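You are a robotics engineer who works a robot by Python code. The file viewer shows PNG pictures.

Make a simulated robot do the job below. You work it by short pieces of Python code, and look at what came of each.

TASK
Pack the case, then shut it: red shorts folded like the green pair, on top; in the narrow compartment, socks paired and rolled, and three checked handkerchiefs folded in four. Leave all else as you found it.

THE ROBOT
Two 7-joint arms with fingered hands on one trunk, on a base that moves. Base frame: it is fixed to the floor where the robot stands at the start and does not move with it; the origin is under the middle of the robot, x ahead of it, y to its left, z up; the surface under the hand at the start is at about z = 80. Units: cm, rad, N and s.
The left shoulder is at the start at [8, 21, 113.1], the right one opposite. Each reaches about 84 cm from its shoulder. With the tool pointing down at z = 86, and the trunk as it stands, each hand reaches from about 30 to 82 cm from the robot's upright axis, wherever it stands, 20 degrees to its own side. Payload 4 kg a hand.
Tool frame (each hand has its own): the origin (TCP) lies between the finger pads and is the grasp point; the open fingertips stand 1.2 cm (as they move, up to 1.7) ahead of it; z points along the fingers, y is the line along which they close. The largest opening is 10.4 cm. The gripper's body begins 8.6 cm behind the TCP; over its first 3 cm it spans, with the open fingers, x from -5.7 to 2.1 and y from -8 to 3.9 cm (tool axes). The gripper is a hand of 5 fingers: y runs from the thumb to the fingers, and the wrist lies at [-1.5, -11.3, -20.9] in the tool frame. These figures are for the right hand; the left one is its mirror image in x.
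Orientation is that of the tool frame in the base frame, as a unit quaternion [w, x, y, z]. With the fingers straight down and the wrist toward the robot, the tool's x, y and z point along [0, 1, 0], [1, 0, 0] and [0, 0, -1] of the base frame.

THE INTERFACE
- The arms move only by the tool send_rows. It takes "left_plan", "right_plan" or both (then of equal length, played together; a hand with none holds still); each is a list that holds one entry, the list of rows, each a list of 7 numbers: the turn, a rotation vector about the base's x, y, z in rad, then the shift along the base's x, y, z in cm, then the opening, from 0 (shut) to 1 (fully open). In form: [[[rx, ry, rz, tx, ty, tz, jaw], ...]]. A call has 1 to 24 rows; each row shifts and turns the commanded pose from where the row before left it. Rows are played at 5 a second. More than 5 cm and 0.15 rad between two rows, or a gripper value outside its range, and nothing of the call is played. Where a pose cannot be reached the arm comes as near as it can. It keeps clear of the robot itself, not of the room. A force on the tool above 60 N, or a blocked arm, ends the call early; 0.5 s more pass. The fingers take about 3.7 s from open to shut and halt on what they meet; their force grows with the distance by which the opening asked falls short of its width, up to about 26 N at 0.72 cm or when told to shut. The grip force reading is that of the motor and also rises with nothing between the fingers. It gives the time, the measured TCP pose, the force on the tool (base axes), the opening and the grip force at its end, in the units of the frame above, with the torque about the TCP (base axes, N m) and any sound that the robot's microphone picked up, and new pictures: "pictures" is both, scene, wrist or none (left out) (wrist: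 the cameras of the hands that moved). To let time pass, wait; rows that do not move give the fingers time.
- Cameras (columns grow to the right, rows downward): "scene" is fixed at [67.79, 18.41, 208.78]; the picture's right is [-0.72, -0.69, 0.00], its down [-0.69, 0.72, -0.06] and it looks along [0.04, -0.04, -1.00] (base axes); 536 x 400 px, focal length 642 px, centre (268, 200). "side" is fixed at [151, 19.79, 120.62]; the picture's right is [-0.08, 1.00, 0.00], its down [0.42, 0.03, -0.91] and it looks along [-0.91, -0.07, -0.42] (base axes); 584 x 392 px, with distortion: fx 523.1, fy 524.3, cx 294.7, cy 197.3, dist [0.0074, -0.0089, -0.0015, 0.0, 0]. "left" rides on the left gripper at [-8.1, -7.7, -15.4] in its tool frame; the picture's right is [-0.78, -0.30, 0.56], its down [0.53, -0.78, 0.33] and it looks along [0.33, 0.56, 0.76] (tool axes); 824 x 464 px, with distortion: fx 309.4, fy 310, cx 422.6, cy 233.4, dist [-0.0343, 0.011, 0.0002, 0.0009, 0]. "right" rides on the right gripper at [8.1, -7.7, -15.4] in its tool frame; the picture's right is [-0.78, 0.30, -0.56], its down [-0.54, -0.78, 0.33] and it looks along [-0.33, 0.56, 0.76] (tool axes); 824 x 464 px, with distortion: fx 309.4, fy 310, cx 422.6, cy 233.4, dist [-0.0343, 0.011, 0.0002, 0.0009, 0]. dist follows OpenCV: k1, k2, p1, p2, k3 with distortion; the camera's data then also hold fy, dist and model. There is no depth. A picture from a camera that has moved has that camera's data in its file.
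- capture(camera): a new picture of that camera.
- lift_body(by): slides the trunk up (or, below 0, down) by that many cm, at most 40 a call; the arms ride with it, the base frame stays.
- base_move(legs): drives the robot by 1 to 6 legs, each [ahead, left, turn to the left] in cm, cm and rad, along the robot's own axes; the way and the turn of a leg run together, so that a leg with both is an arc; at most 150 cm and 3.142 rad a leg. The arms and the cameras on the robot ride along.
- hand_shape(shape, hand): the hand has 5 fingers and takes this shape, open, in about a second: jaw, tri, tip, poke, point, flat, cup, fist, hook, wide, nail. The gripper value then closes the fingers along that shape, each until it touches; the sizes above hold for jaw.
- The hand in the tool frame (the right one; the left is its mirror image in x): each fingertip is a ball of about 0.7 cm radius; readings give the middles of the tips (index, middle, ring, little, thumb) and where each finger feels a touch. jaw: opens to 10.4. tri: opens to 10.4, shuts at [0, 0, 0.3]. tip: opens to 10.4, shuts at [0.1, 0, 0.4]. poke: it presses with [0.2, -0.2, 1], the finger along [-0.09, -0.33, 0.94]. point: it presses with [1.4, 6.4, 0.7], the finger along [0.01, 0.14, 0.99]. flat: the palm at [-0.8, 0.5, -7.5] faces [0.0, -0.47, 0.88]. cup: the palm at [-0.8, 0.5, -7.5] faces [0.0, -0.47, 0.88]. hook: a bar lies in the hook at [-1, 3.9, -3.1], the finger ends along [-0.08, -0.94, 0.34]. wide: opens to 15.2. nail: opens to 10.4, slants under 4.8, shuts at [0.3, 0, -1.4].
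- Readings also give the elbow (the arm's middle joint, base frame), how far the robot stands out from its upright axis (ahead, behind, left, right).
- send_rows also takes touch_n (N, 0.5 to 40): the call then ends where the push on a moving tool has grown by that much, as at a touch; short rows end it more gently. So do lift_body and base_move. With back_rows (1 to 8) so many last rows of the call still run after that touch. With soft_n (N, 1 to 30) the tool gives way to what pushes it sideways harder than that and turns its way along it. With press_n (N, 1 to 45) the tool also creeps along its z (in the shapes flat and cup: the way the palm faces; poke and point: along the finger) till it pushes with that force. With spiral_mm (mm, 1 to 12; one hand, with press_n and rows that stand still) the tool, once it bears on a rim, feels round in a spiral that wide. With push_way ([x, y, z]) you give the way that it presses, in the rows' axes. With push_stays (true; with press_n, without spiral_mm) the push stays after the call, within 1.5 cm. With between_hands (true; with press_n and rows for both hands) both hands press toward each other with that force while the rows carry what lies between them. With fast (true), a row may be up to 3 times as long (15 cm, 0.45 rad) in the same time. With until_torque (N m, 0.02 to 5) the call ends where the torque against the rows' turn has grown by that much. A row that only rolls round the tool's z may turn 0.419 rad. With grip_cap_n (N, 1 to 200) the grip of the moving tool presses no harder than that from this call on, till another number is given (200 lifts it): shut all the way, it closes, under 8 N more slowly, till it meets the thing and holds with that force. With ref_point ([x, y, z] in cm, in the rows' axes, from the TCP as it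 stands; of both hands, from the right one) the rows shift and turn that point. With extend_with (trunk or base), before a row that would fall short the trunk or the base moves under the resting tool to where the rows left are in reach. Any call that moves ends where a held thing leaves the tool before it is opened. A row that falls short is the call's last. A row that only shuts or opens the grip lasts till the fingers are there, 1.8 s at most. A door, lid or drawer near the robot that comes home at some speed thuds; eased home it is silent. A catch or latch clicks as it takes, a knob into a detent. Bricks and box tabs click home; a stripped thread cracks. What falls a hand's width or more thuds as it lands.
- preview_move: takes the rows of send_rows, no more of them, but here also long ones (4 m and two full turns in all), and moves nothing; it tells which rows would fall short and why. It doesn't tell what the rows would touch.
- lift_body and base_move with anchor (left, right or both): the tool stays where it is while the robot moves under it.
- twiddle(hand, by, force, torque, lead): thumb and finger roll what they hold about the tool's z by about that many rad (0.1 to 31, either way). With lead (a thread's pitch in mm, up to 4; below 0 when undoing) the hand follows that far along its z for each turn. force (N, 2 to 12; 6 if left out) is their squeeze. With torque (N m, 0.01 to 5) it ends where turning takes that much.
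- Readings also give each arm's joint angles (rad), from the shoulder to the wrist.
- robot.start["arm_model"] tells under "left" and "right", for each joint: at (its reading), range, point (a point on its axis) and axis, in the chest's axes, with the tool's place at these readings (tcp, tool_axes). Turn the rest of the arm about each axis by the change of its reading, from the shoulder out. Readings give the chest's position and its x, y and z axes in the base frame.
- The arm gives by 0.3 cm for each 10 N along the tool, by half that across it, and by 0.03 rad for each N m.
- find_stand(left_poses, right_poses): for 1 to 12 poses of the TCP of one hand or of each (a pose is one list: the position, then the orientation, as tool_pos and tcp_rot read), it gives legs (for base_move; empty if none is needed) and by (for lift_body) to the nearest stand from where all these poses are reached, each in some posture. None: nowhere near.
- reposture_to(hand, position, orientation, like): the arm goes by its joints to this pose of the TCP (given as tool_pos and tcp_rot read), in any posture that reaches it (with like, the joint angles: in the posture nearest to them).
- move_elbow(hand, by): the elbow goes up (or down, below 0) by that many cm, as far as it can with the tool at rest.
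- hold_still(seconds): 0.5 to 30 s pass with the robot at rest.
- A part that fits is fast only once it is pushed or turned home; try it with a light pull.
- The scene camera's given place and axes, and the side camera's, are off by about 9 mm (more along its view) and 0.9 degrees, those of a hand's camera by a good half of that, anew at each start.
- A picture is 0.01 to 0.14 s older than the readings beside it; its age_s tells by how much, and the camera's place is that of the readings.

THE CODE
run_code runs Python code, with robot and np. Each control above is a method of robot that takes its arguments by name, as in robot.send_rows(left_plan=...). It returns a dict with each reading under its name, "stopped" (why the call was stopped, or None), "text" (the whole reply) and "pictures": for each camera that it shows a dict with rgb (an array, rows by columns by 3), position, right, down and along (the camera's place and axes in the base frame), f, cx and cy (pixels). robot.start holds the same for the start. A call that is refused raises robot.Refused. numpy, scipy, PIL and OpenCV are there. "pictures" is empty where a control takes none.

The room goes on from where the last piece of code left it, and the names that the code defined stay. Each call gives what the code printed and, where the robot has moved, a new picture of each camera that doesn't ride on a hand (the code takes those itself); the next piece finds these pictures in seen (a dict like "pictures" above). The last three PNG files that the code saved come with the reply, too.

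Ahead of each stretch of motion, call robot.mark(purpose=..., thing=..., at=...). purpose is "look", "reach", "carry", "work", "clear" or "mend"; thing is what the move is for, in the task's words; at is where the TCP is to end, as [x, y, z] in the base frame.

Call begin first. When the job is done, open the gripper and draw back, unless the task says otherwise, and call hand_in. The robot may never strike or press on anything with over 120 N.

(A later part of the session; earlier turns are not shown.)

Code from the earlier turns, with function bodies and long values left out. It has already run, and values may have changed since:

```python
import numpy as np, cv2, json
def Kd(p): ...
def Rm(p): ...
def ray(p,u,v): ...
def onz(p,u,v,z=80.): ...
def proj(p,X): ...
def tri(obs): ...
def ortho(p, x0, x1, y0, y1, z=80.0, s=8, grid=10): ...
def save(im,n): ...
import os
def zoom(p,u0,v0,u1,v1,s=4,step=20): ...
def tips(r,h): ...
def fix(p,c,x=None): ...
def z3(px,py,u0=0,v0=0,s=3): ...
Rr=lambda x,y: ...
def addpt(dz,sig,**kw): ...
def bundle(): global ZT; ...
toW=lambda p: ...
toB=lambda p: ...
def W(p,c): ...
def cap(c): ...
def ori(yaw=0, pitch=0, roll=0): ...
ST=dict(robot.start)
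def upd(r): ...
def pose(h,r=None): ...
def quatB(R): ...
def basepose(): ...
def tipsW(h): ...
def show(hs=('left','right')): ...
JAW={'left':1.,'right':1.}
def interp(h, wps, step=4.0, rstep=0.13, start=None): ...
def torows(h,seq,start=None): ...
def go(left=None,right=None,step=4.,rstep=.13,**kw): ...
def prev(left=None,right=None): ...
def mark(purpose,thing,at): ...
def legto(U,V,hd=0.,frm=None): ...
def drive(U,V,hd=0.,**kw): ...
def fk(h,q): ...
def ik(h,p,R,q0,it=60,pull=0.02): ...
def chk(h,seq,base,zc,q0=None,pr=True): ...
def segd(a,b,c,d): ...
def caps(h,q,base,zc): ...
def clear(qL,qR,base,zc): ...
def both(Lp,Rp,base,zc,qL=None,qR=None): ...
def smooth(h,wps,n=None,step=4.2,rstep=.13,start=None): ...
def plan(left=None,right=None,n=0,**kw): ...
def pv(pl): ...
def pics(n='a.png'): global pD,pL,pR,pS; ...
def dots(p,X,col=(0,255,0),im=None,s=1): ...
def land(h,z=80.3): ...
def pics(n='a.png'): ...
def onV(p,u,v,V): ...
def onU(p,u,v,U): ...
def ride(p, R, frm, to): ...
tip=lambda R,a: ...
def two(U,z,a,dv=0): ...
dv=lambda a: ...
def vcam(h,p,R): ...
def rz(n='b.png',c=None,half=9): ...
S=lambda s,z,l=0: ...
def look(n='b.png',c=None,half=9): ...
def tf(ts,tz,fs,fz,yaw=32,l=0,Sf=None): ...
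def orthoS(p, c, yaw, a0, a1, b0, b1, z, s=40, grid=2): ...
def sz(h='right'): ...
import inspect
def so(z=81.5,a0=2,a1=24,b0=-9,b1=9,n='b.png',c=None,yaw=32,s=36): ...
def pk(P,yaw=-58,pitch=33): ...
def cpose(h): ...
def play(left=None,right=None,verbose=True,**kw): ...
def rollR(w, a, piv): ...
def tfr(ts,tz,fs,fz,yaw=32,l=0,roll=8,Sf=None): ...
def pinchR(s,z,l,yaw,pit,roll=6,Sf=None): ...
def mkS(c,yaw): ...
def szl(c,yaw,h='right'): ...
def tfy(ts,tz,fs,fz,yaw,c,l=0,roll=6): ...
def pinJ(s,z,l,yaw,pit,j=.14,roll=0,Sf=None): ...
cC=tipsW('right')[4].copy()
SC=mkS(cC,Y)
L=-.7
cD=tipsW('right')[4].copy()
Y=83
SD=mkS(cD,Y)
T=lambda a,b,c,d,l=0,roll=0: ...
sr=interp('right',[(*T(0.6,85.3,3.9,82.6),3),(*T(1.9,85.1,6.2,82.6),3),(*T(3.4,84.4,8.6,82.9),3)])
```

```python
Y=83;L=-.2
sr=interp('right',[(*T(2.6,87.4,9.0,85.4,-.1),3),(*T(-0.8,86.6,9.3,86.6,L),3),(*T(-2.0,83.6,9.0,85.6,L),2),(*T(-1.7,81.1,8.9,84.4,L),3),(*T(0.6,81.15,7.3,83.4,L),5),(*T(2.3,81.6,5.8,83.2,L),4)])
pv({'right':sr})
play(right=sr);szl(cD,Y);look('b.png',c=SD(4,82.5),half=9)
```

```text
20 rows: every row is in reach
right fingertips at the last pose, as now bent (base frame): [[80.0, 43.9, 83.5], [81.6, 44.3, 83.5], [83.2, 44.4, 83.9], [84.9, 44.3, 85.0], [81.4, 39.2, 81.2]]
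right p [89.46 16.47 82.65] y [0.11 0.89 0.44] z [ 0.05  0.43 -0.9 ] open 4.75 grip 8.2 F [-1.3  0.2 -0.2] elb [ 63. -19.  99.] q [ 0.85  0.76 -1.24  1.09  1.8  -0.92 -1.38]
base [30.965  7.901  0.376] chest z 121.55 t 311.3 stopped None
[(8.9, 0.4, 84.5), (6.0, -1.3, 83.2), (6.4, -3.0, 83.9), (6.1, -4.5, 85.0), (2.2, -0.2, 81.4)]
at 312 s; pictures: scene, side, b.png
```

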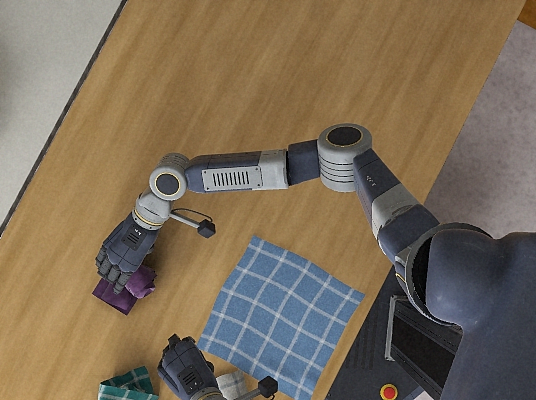

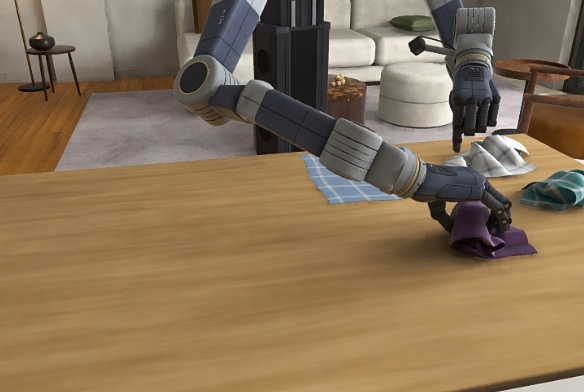

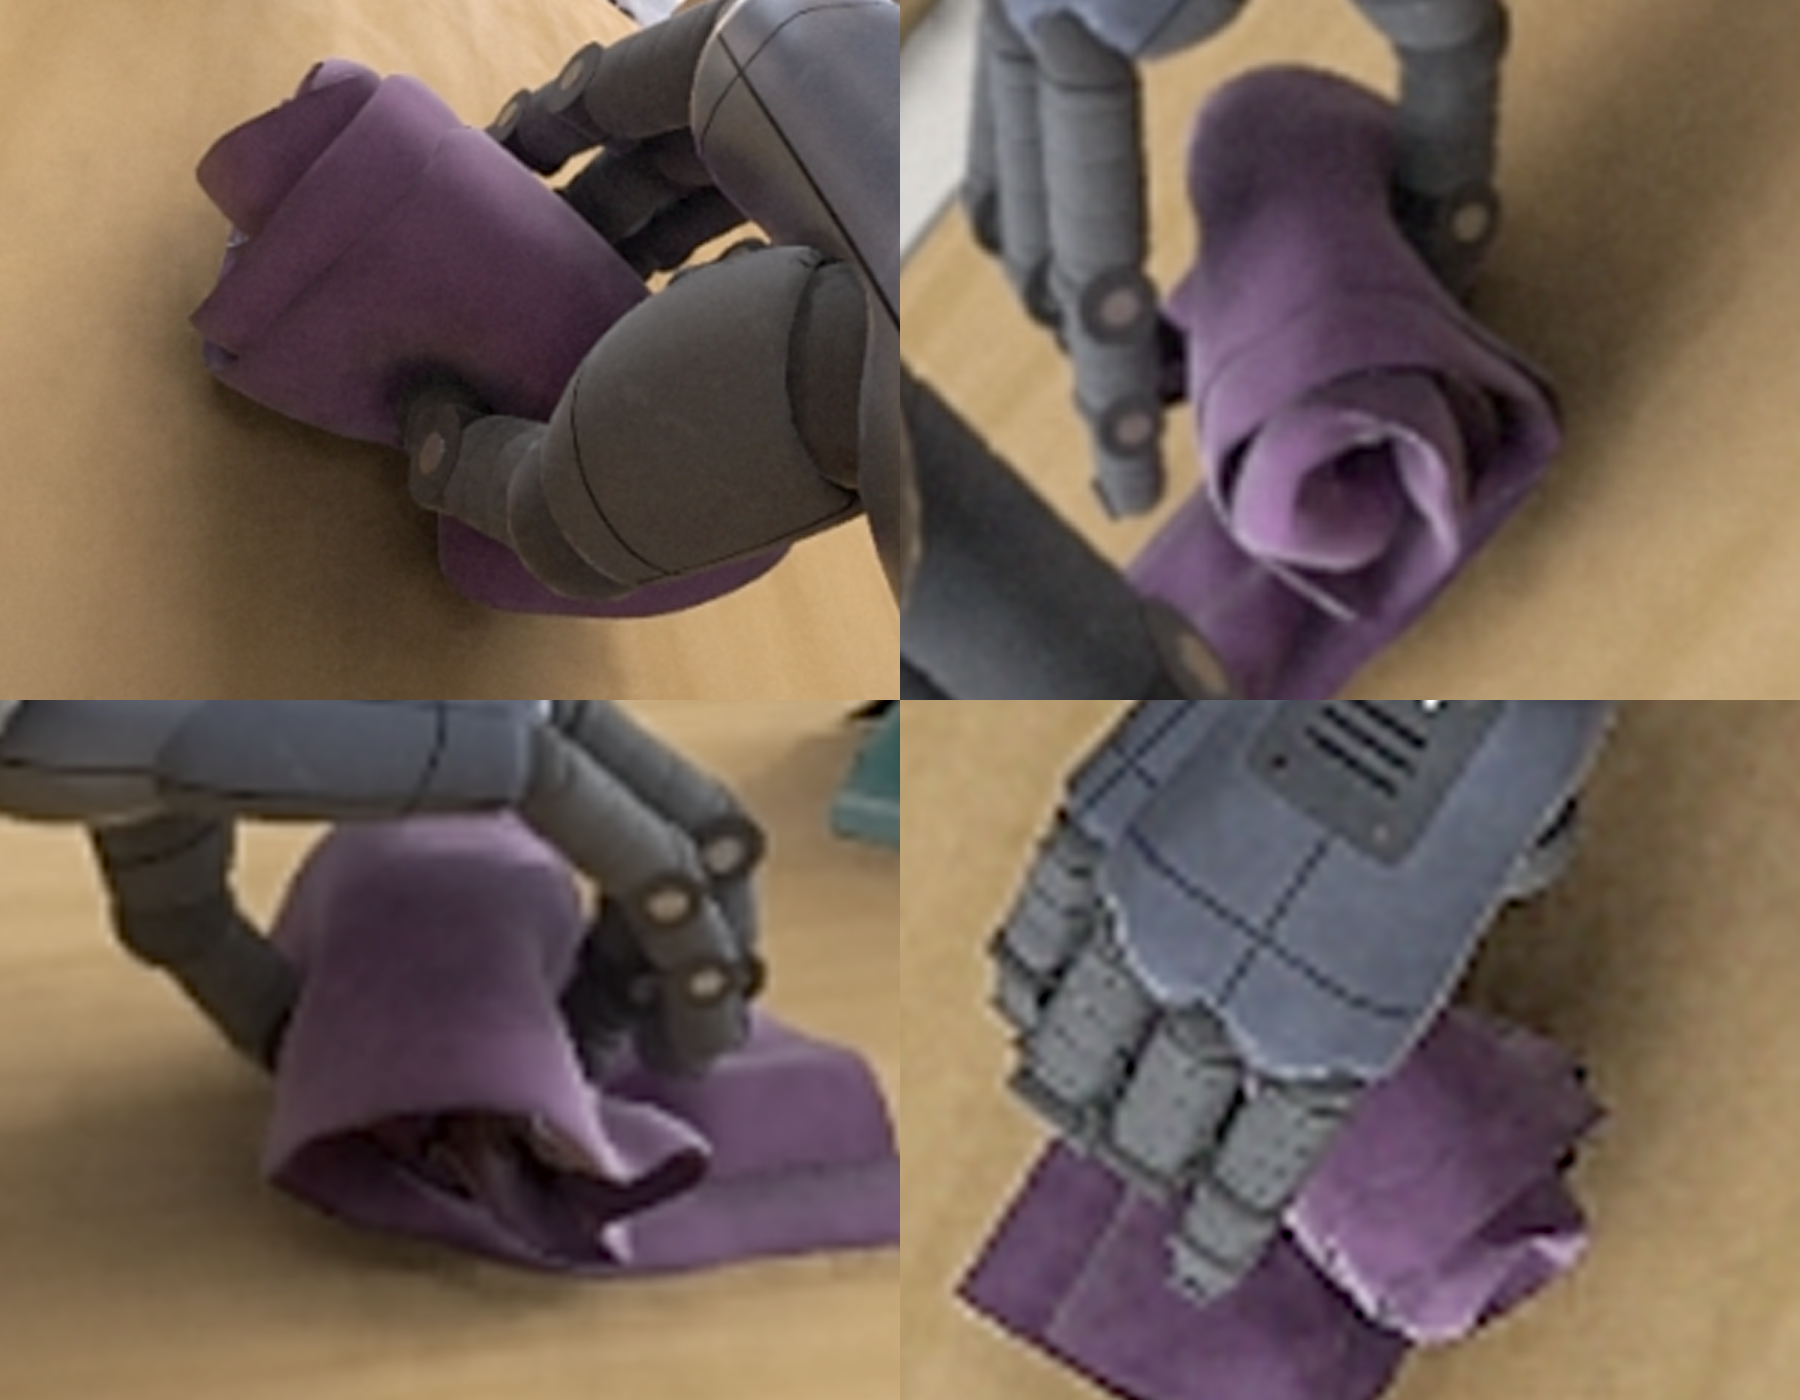

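```python
sr=smooth('right',[pinJ(2.2,84.0,-.2,83,5,.16,Sf=SD),pinJ(-.5,85.2,-.2,83,-22,.16,Sf=SD)],n=9)
play(right=sr);szl(cD,Y);print(ST['right_fingertips']);look('b.png',c=SD(0,83.5),half=9)
```

```text
right p [89.08 12.17 85.56] y [ 0.11  0.92 -0.37] z [-0.05 -0.37 -0.93] open 3.94 grip 8.2 F [ 2.8  0.7 -2.7] elb [ 74. -16. 112.] q [ 0.57  1.25 -1.54  1.12  1.41 -1.23 -0.55]
base [30.965  7.901  0.376] chest z 121.6 t 314.0 stopped None
[(3.6, 0.3, 83.5), (1.0, -1.4, 84.6), (2.4, -3.0, 84.4), (3.0, -4.5, 85.5), (-1.5, -0.2, 85.9)]
[[0.62, 4.5, 0.46], [-1.07, 1.68, 0.38], [-2.69, 2.94, 0.02], [-4.18, 3.15, -1.16], [0.13, -1.2, 0.09]]
at 314 s; pictures: scene, side, b.png
```

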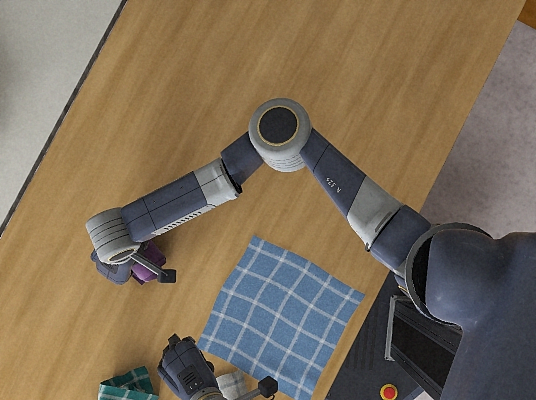

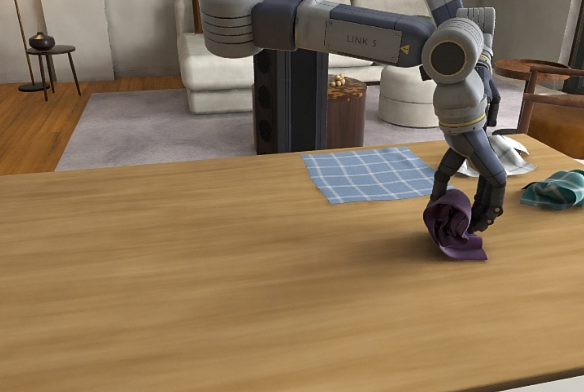

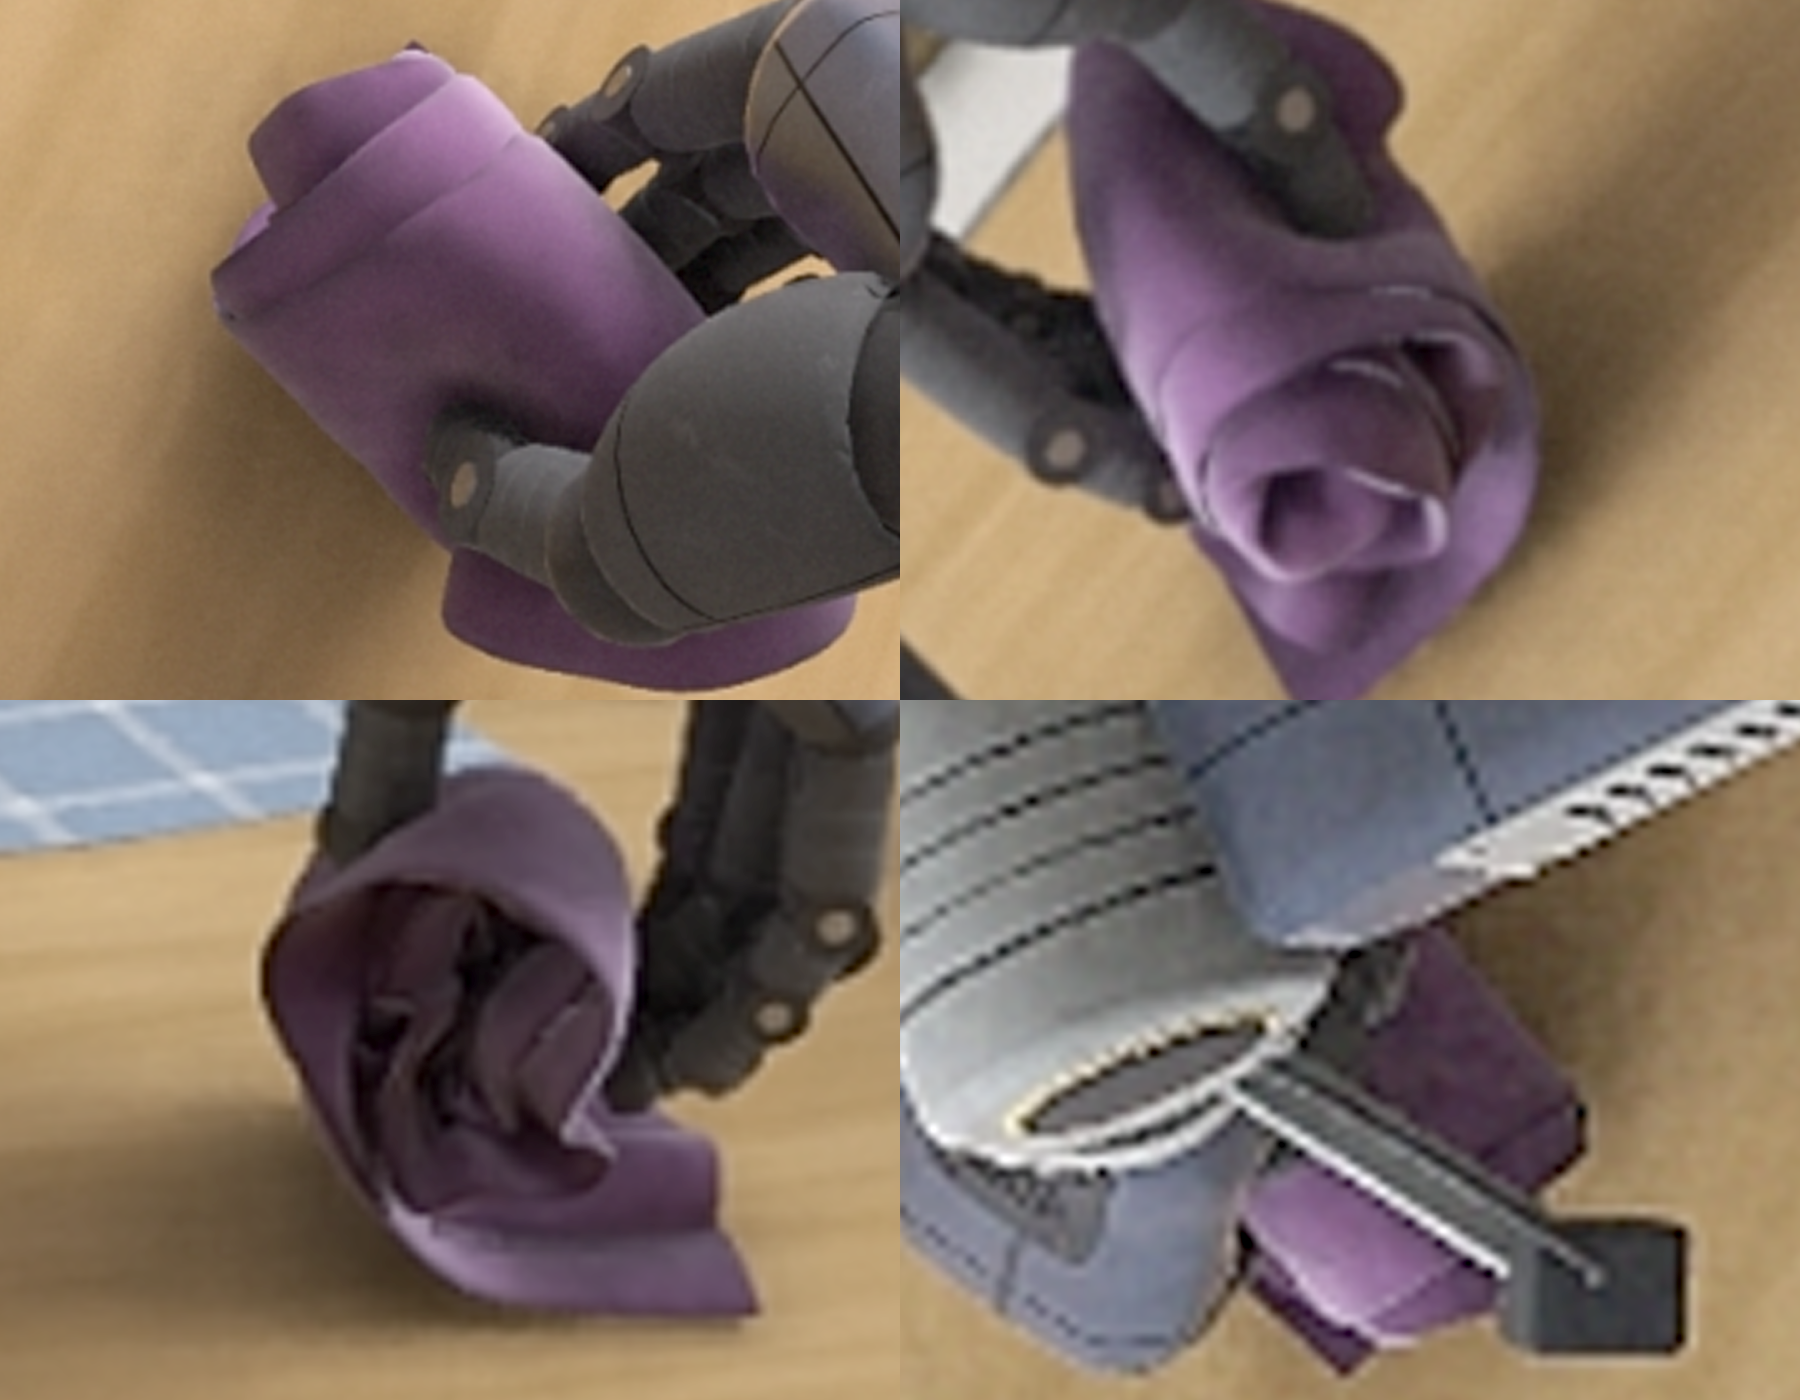

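```python
B1=(19.5,-87,0.);b=basepose()
tR=(np.array([64,-117.5,101.]),ori(0,-22));tL=(np.array([60,-95,99.]),ori(-50,10))
for zc in(121.6,130):
    print(both(tL,tR,B1,zc)[0],both(tL,(np.array([64,-117.5,84.]),ori(0,-45)),B1,zc)[0],both(tL,(np.array([61,-117.5,85.]),ori(0,-20)),B1,zc)[0])
pr,Rr=ride(*tR,b,B1);pl_,Rl=ride(*tL,b,B1);print(pr,pl_)
mark('carry','socks',[63,-117.5,84])
upd(robot.hand_shape(shape='jaw',hand='left'));JAW['left']=1.
p,R=pose('right')
pl=plan(right=[(p+[0,-1,4],R,.06),(pr,Rr,.06)],left=[(pl_,Rl,.6)])
pv(pl);play(**pl);print(ST['right_fingertips']);pics('a.png');look('b.png',c=pose('right')[0]-[0,0,3],half=11)
```

```text
[  0.     0.59 103.8    0.     0.54 121.2   13.26] [  0.     0.59 103.8    0.     0.51 112.39  10.9 ] [  0.     0.59 103.8    0.     0.55 109.2    8.21]
[  0.     0.67 103.76   0.     0.65 123.95  13.26] [  0.     0.67 103.76   0.     0.58 114.32  10.9 ] [  0.     0.67 103.76   0.     0.51 110.86   8.21]
[ 83.55602942  -4.12819715 101.        ] [71.57340168 15.33116133 99.        ]
10 rows: every row is in reach
left fingertips at the last pose, as now bent (base frame): [[69.5, 33.5, 99.5], [70.1, 35.1, 99.5], [70.4, 36.8, 99.9], [70.0, 38.4, 101.6], [58.5, 36.4, 97.7]]
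right fingertips at the last pose, as now bent (base frame): [[83.9, 23.0, 98.8], [83.0, 20.1, 100.0], [85.0, 19.6, 99.9], [86.4, 18.8, 100.9], [80.2, 19.6, 101.3]]
left p [71.6  15.37 98.99] y [ 0.87 -0.47  0.17] z [ 0.15 -0.08 -0.98] open 6.34 grip 0.1 F [0.  0.5 1. ] elb [ 46.  45. 100.] q [ 0.27  0.8  -1.15  1.99  0.56 -1.4   0.38]
right p [ 83.61  -4.14 100.96] y [ 0.86  0.34 -0.37] z [-0.35 -0.14 -0.93] open 3.91 grip 8.2 F [ 0.2  1.1 -0.7] elb [ 65. -32. 119.] q [ 1.19  1.52 -1.42  1.76  1.41 -1.51  0.56]
base [30.965  7.901  0.378] chest z 121.65 t 318.2 stopped None
[[0.62, 4.5, 0.46], [-1.07, 1.68, 0.38], [-2.7, 2.94, -0.06], [-4.18, 3.15, -1.16], [0.07, -1.08, 0.1]]
at 320 s; pictures: scene, side, a.png, b.png
```

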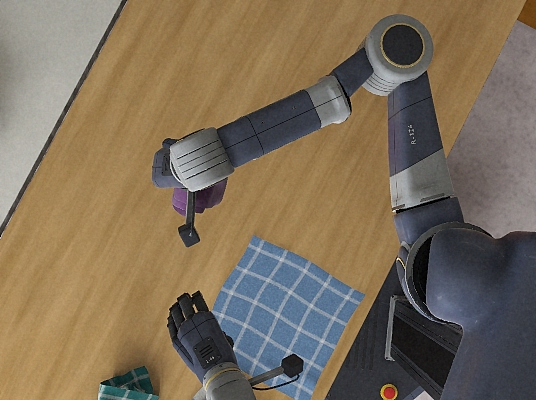

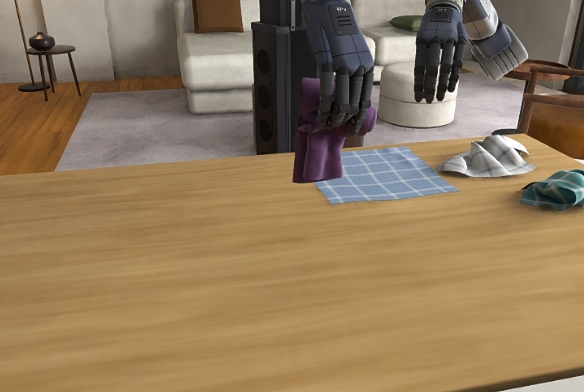

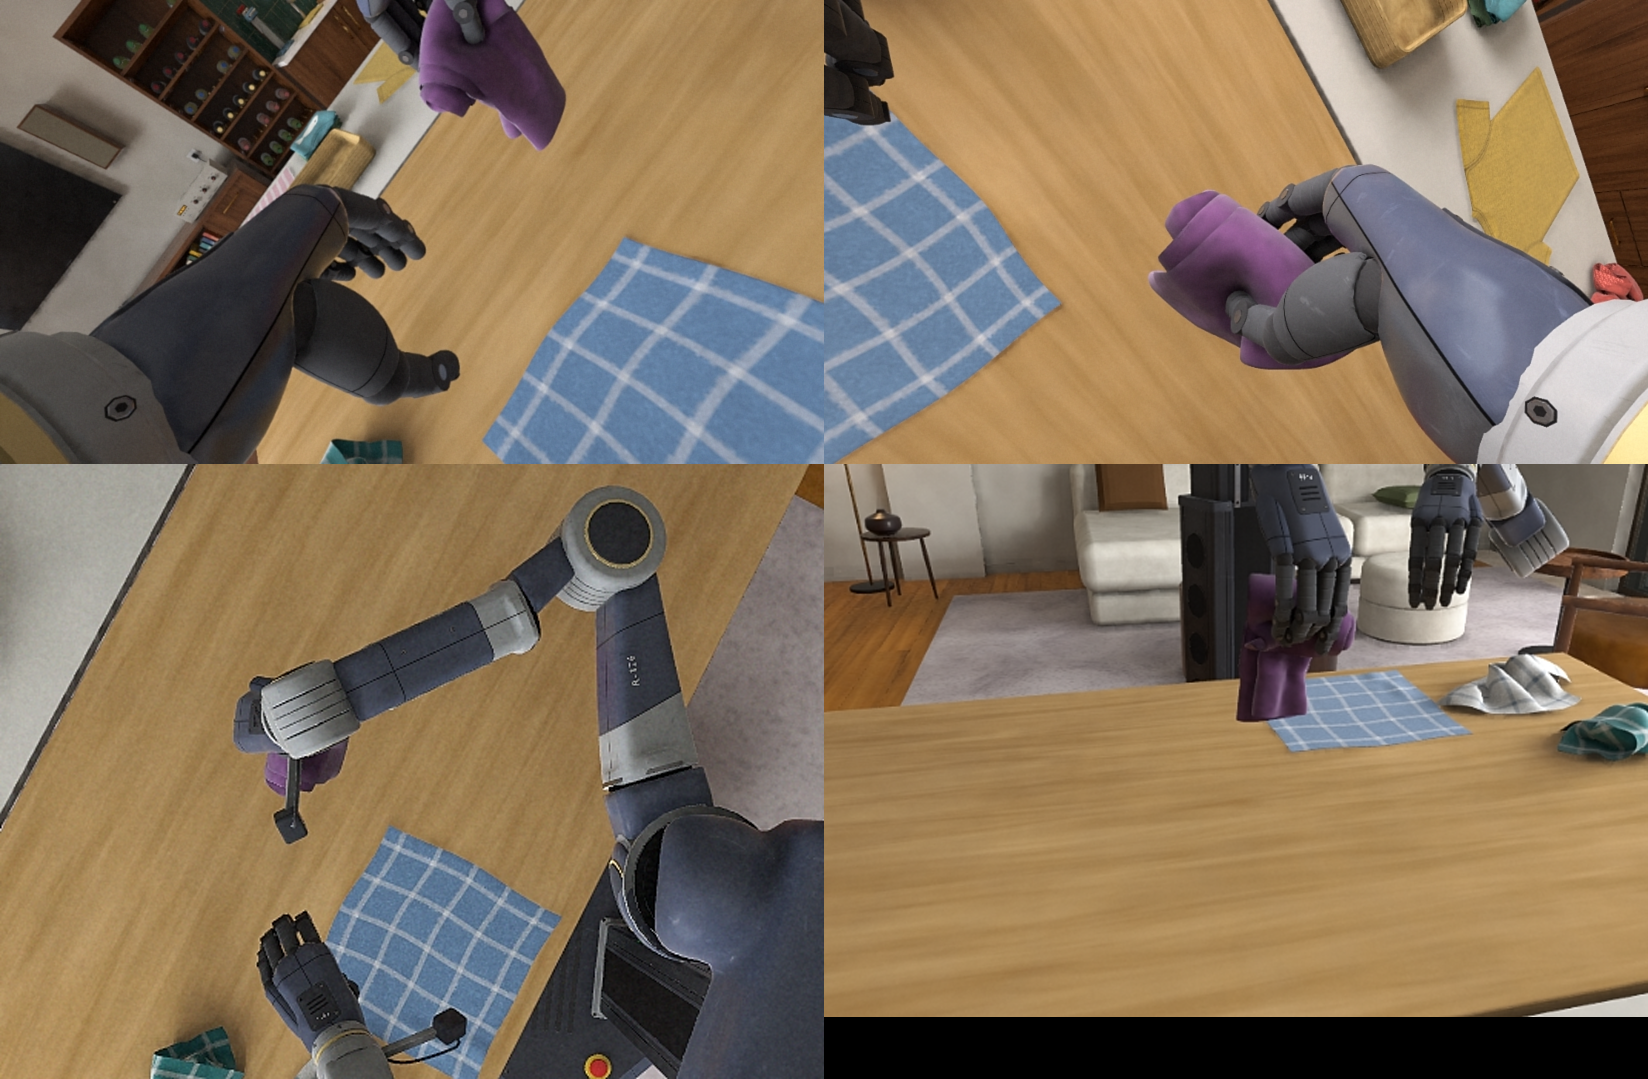

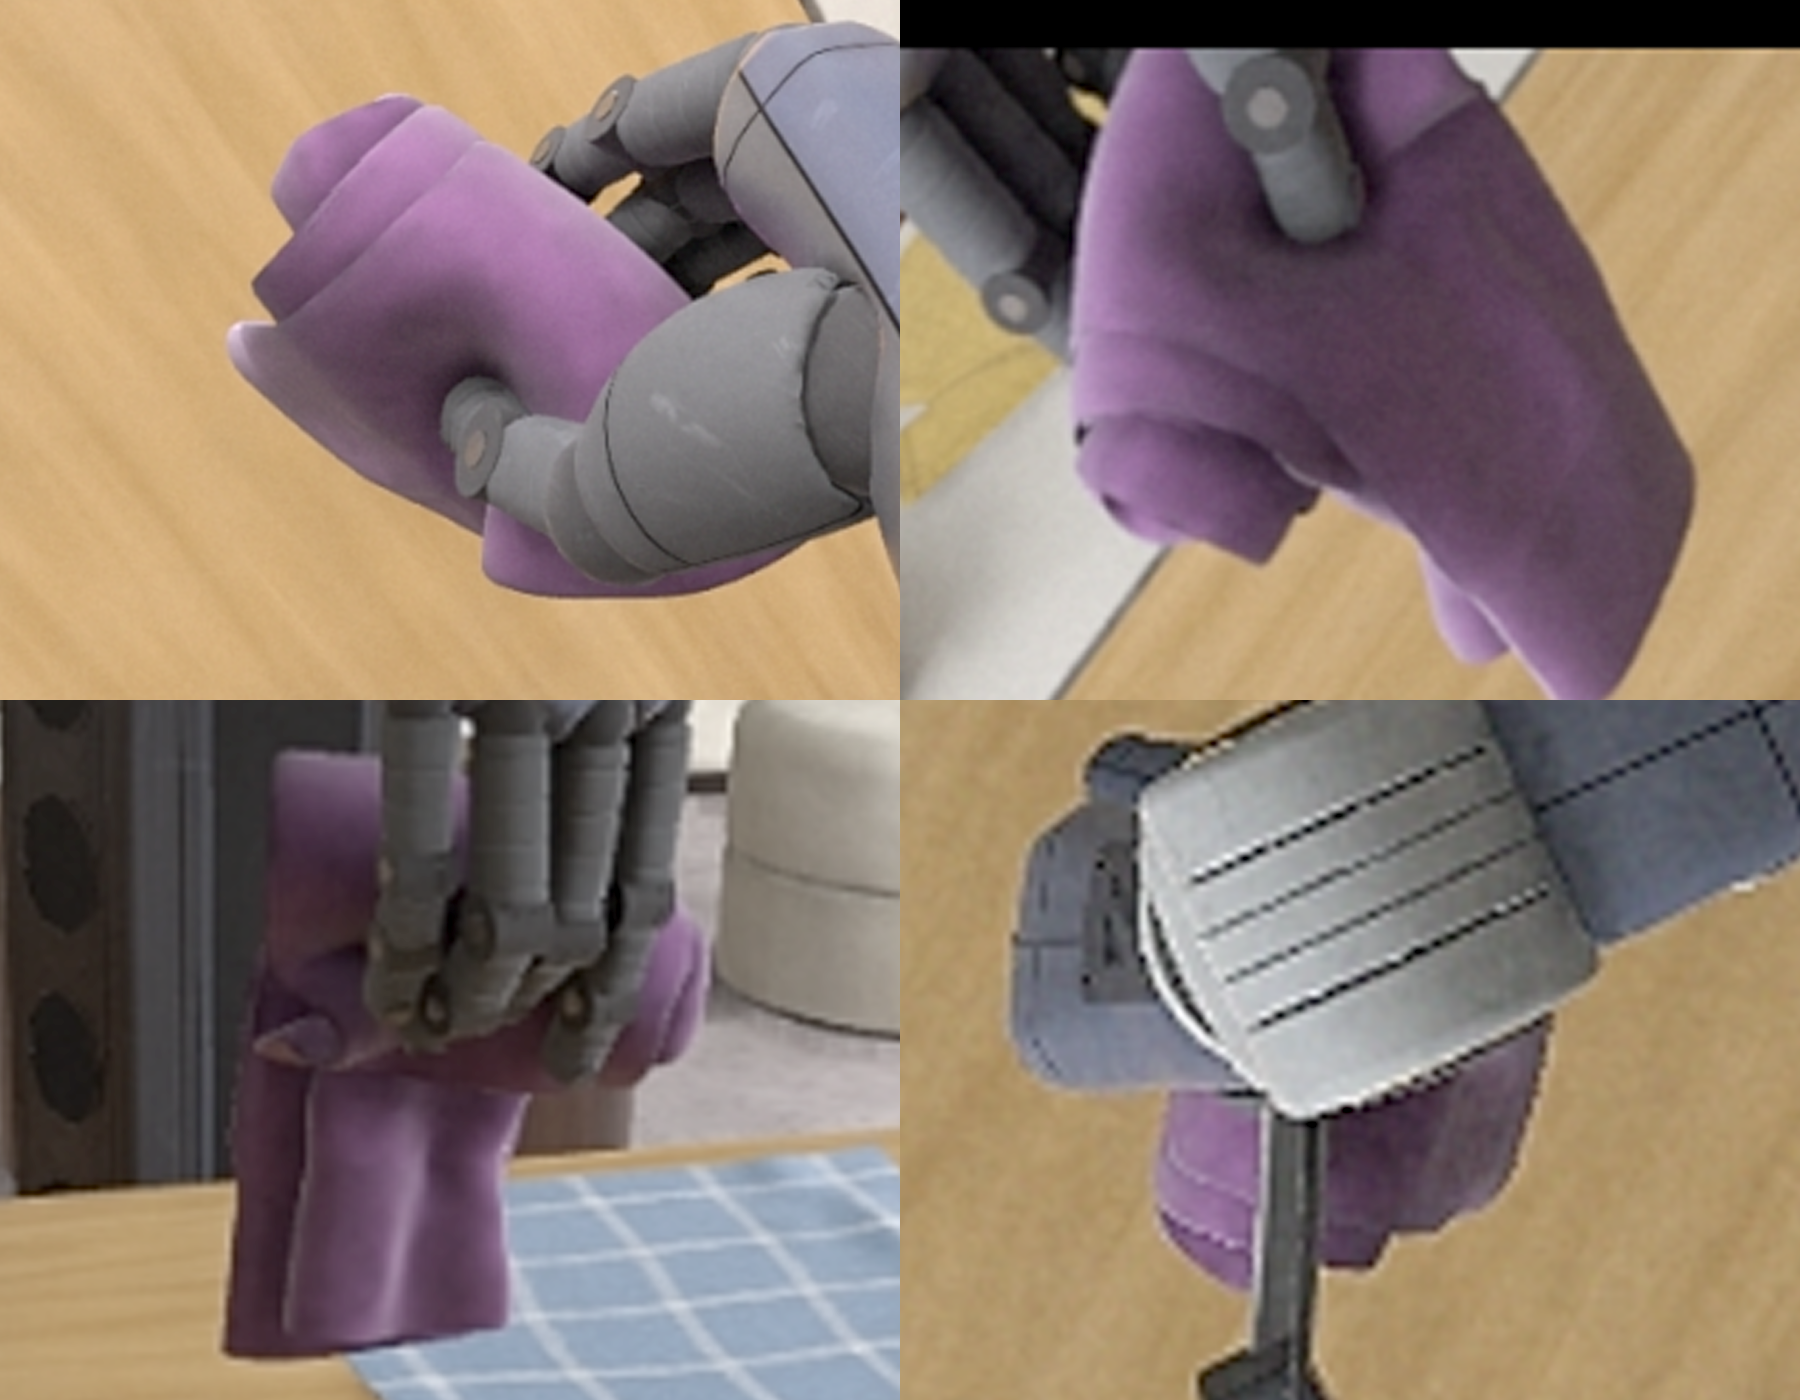

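```python
p,R=pose('right')
A=tri([(pD,293,182),(pL,565,95)]);Bq=tri([(pD,342,178),(pL,543,149)])
print(A,Bq)
for X in (A,Bq):
    X=X[0] if isinstance(X,tuple) else X
    print((X-p)@dv(21.5),(X-p)@dv(111.5),X[2]-p[2])
drive(*B1);pics('a.png')
```

```text
(array([80.9088874 , -9.16418433, 89.31961363]), [array([-0.5, -0.3]), array([-0.6,  0.8])]) (array([79.56301159, -1.82555447, 88.88938528]), [array([-5. , -1.5]), array([-5.8,  6.1])])
-4.350101462858409 -3.6831526022267287 -11.64038636695058
-2.9127111107705272 3.638102686156439 -12.07061472410723
left p [ 59.57 -93.17  98.97] y [ 0.62 -0.76  0.17] z [ 0.11 -0.13 -0.98] open 6.31 grip 0.0 F [ 0.1 -0.8  1.2] elb [ 47. -57.  99.] q [ 0.27  0.79 -1.15  1.99  0.56 -1.4   0.38]
right p [  63.37 -115.71  101.01] y [ 0.93 -0.01 -0.38] z [-0.38 -0.   -0.93] open 3.91 grip 7.7 F [ 1.5 -0.3 -1.5] elb [  36. -134.  119.] q [ 1.19  1.52 -1.42  1.76  1.41 -1.51  0.56]
base [ 19.349 -84.831  -0.001] chest z 121.65 t 324.8 stopped None
at 326 s; pictures: scene, side, a.png
```

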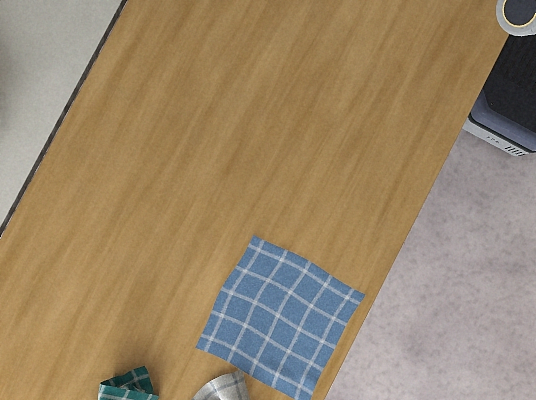

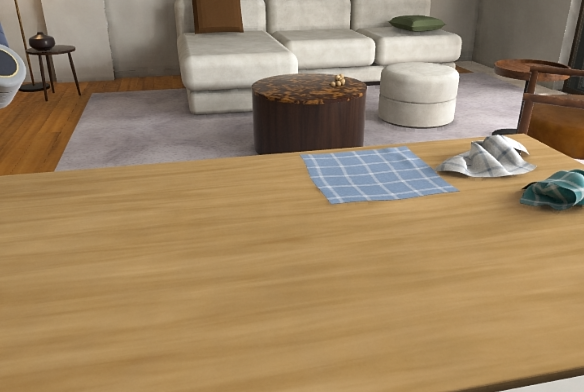

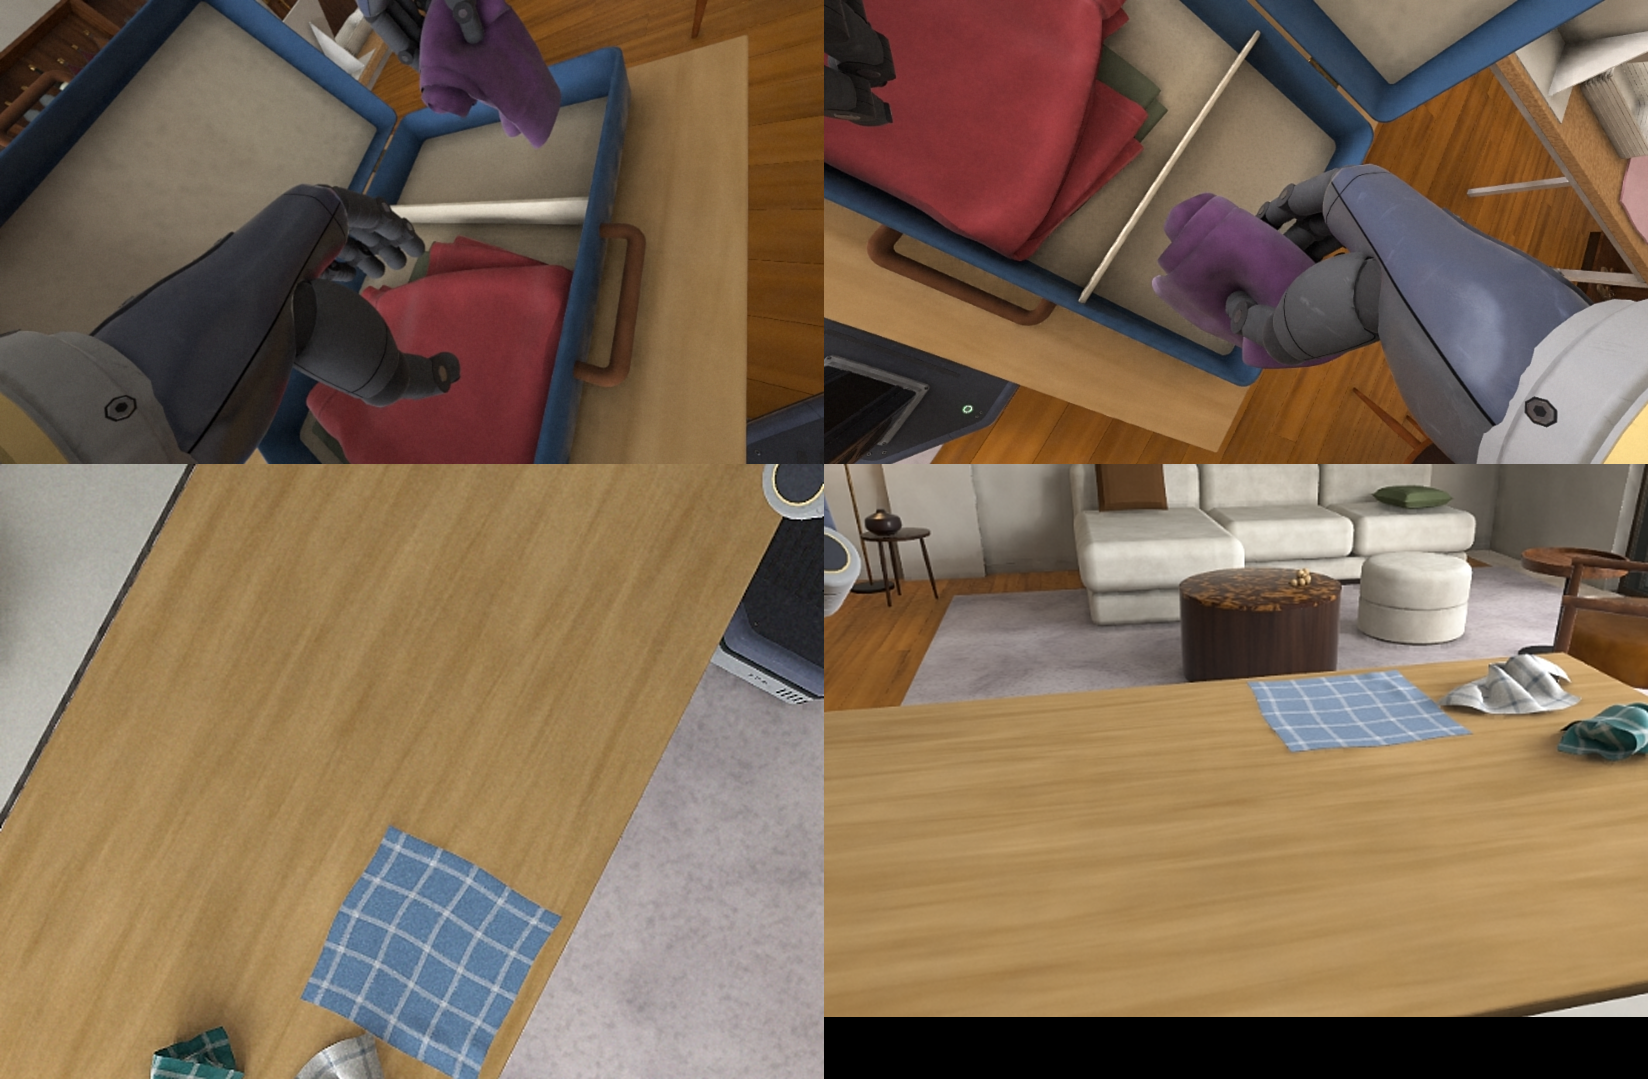

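```python
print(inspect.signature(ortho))
def two(ps,U0,U1,V0,V1,z,s=16,grid=5): return np.hstack([ortho(p,U0,U1,V0,V1,z,s,grid) for p in ps])
save(np.vstack([two([pR,pL],48,96,-135,-98,87),two([pR,pL],48,96,-135,-98,80.4)]),'c.png')
for nm,o in dict(divF=[(pR,260,300),(pL,588,198)],divB=[(pR,434,33),(pL,392,206)]).items(): print(nm,tri(o))
```

```text
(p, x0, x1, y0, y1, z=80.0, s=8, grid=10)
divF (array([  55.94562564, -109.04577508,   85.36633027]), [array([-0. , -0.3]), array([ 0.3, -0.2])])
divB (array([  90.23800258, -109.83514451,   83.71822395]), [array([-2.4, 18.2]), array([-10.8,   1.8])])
at 326 s; pictures: c.png
```

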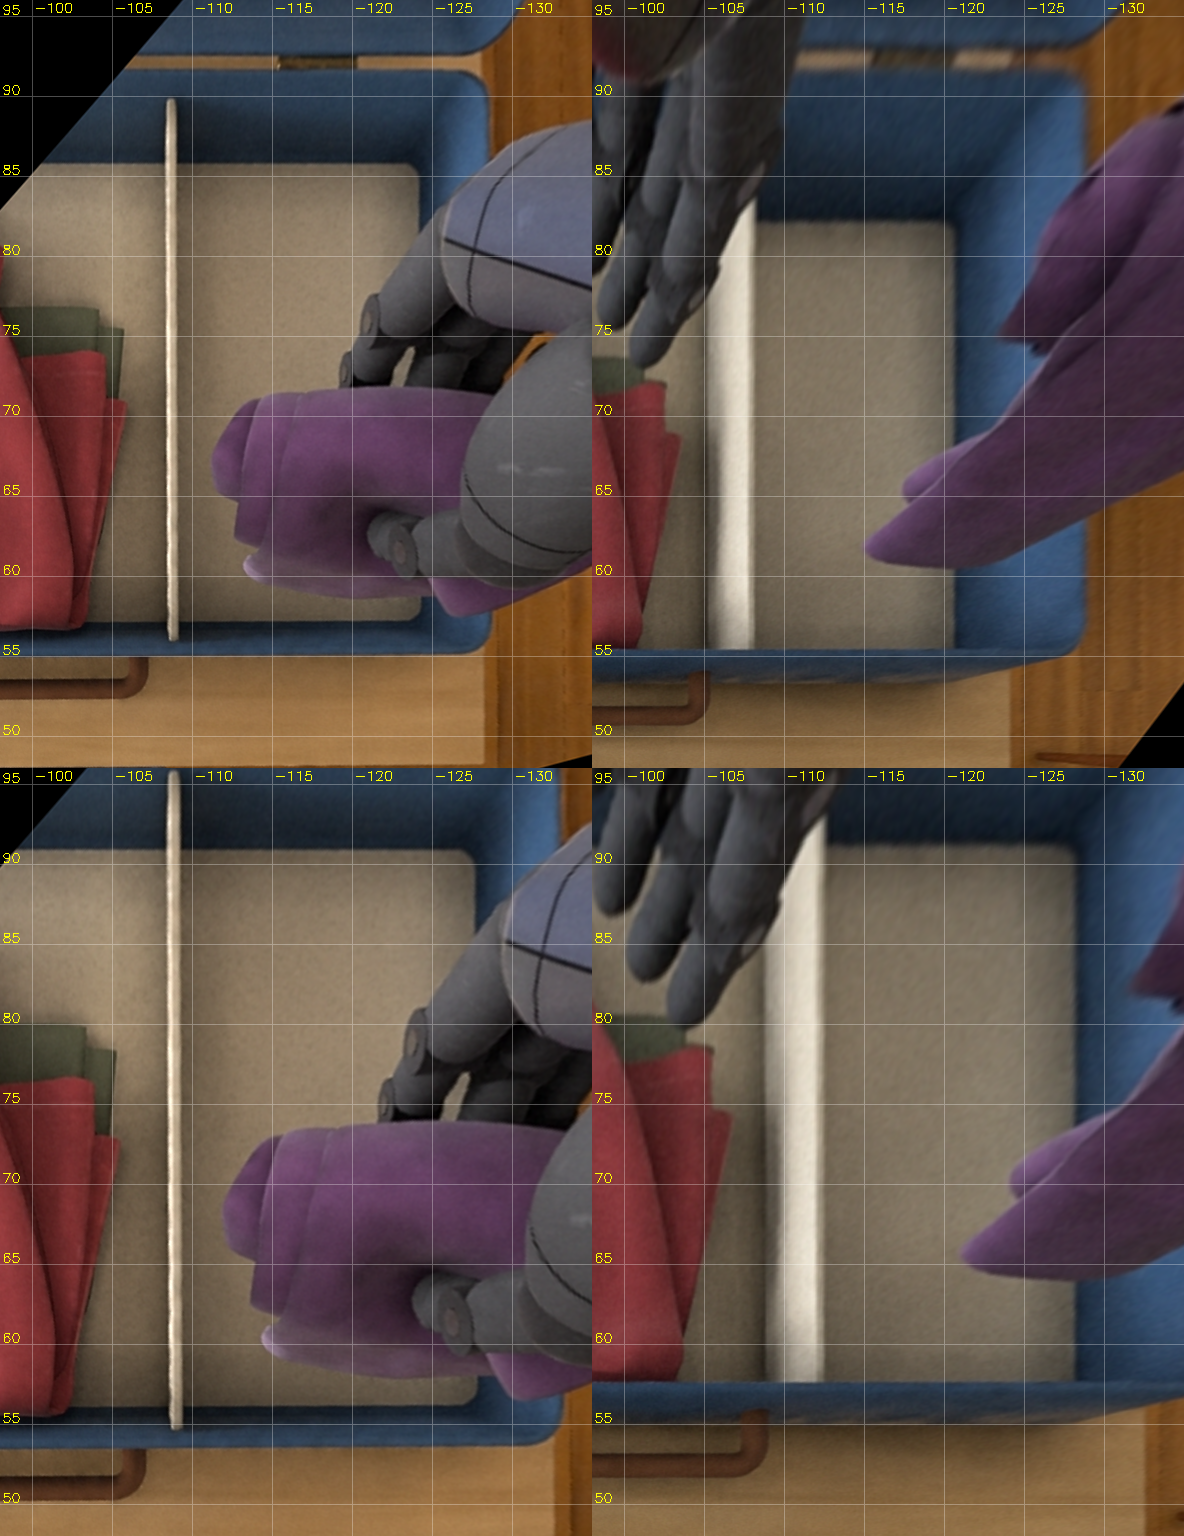

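```python
V0=-117.7;R22=ori(0,-22)
sr=smooth('right',[((69.3,V0,96),R22,.06),((69.0,V0,92.4),R22,.06)],n=4)
sr+=smooth('right',[((66.8,V0,91.6),R22,.06),((63.8,V0,89.8),R22,.06),((61.6,V0,87.6),R22,.06),((60.7,V0,85.9),R22,.06)],n=9,start=sr[-1])
pv({'right':sr});play(right=sr)
def look2(n='b.png',c=None,half=10):
    pics('z.png');os.remove('z.png');c=pose('right')[0] if c is None else np.array(c,float);ims=[]
    for p in(pR,pL):
        u,v=proj(p,c)[0];d=np.linalg.norm(p['position']-c);w=int(half*p['f']/d)
        M=np.array([[450/w,0,450-u*450/w],[0,450/w,400-v*450/w]])
        im=cv2.warpAffine(p['rgb'],M,(900,800),flags=cv2.INTER_CUBIC);ims.append((255*(im/255.)**.7).astype(np.uint8))
    save(np.hstack(ims),n)
look2(c=(62,V0,84),half=12)
```

```text
13 rows: every row is in reach
right fingertips at the last pose, as now bent (base frame): [[95.6, -93.6, 83.8], [93.7, -96.0, 84.9], [95.3, -97.2, 84.8], [96.4, -98.4, 85.9], [90.9, -95.6, 86.2]]
right p [  60.64 -117.76   85.88] y [ 0.93  0.   -0.37] z [-0.37  0.   -0.93] open 3.91 grip 8.2 F [ 1.8 -0.4 -0.1] elb [  32. -134.  112.] q [ 1.33  1.24 -1.75  1.75  1.08 -1.23  0.48]
base [ 19.359 -84.834  -0.001] chest z 121.71 t 328.4 stopped None
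at 329 s; pictures: scene, side, b.png
```

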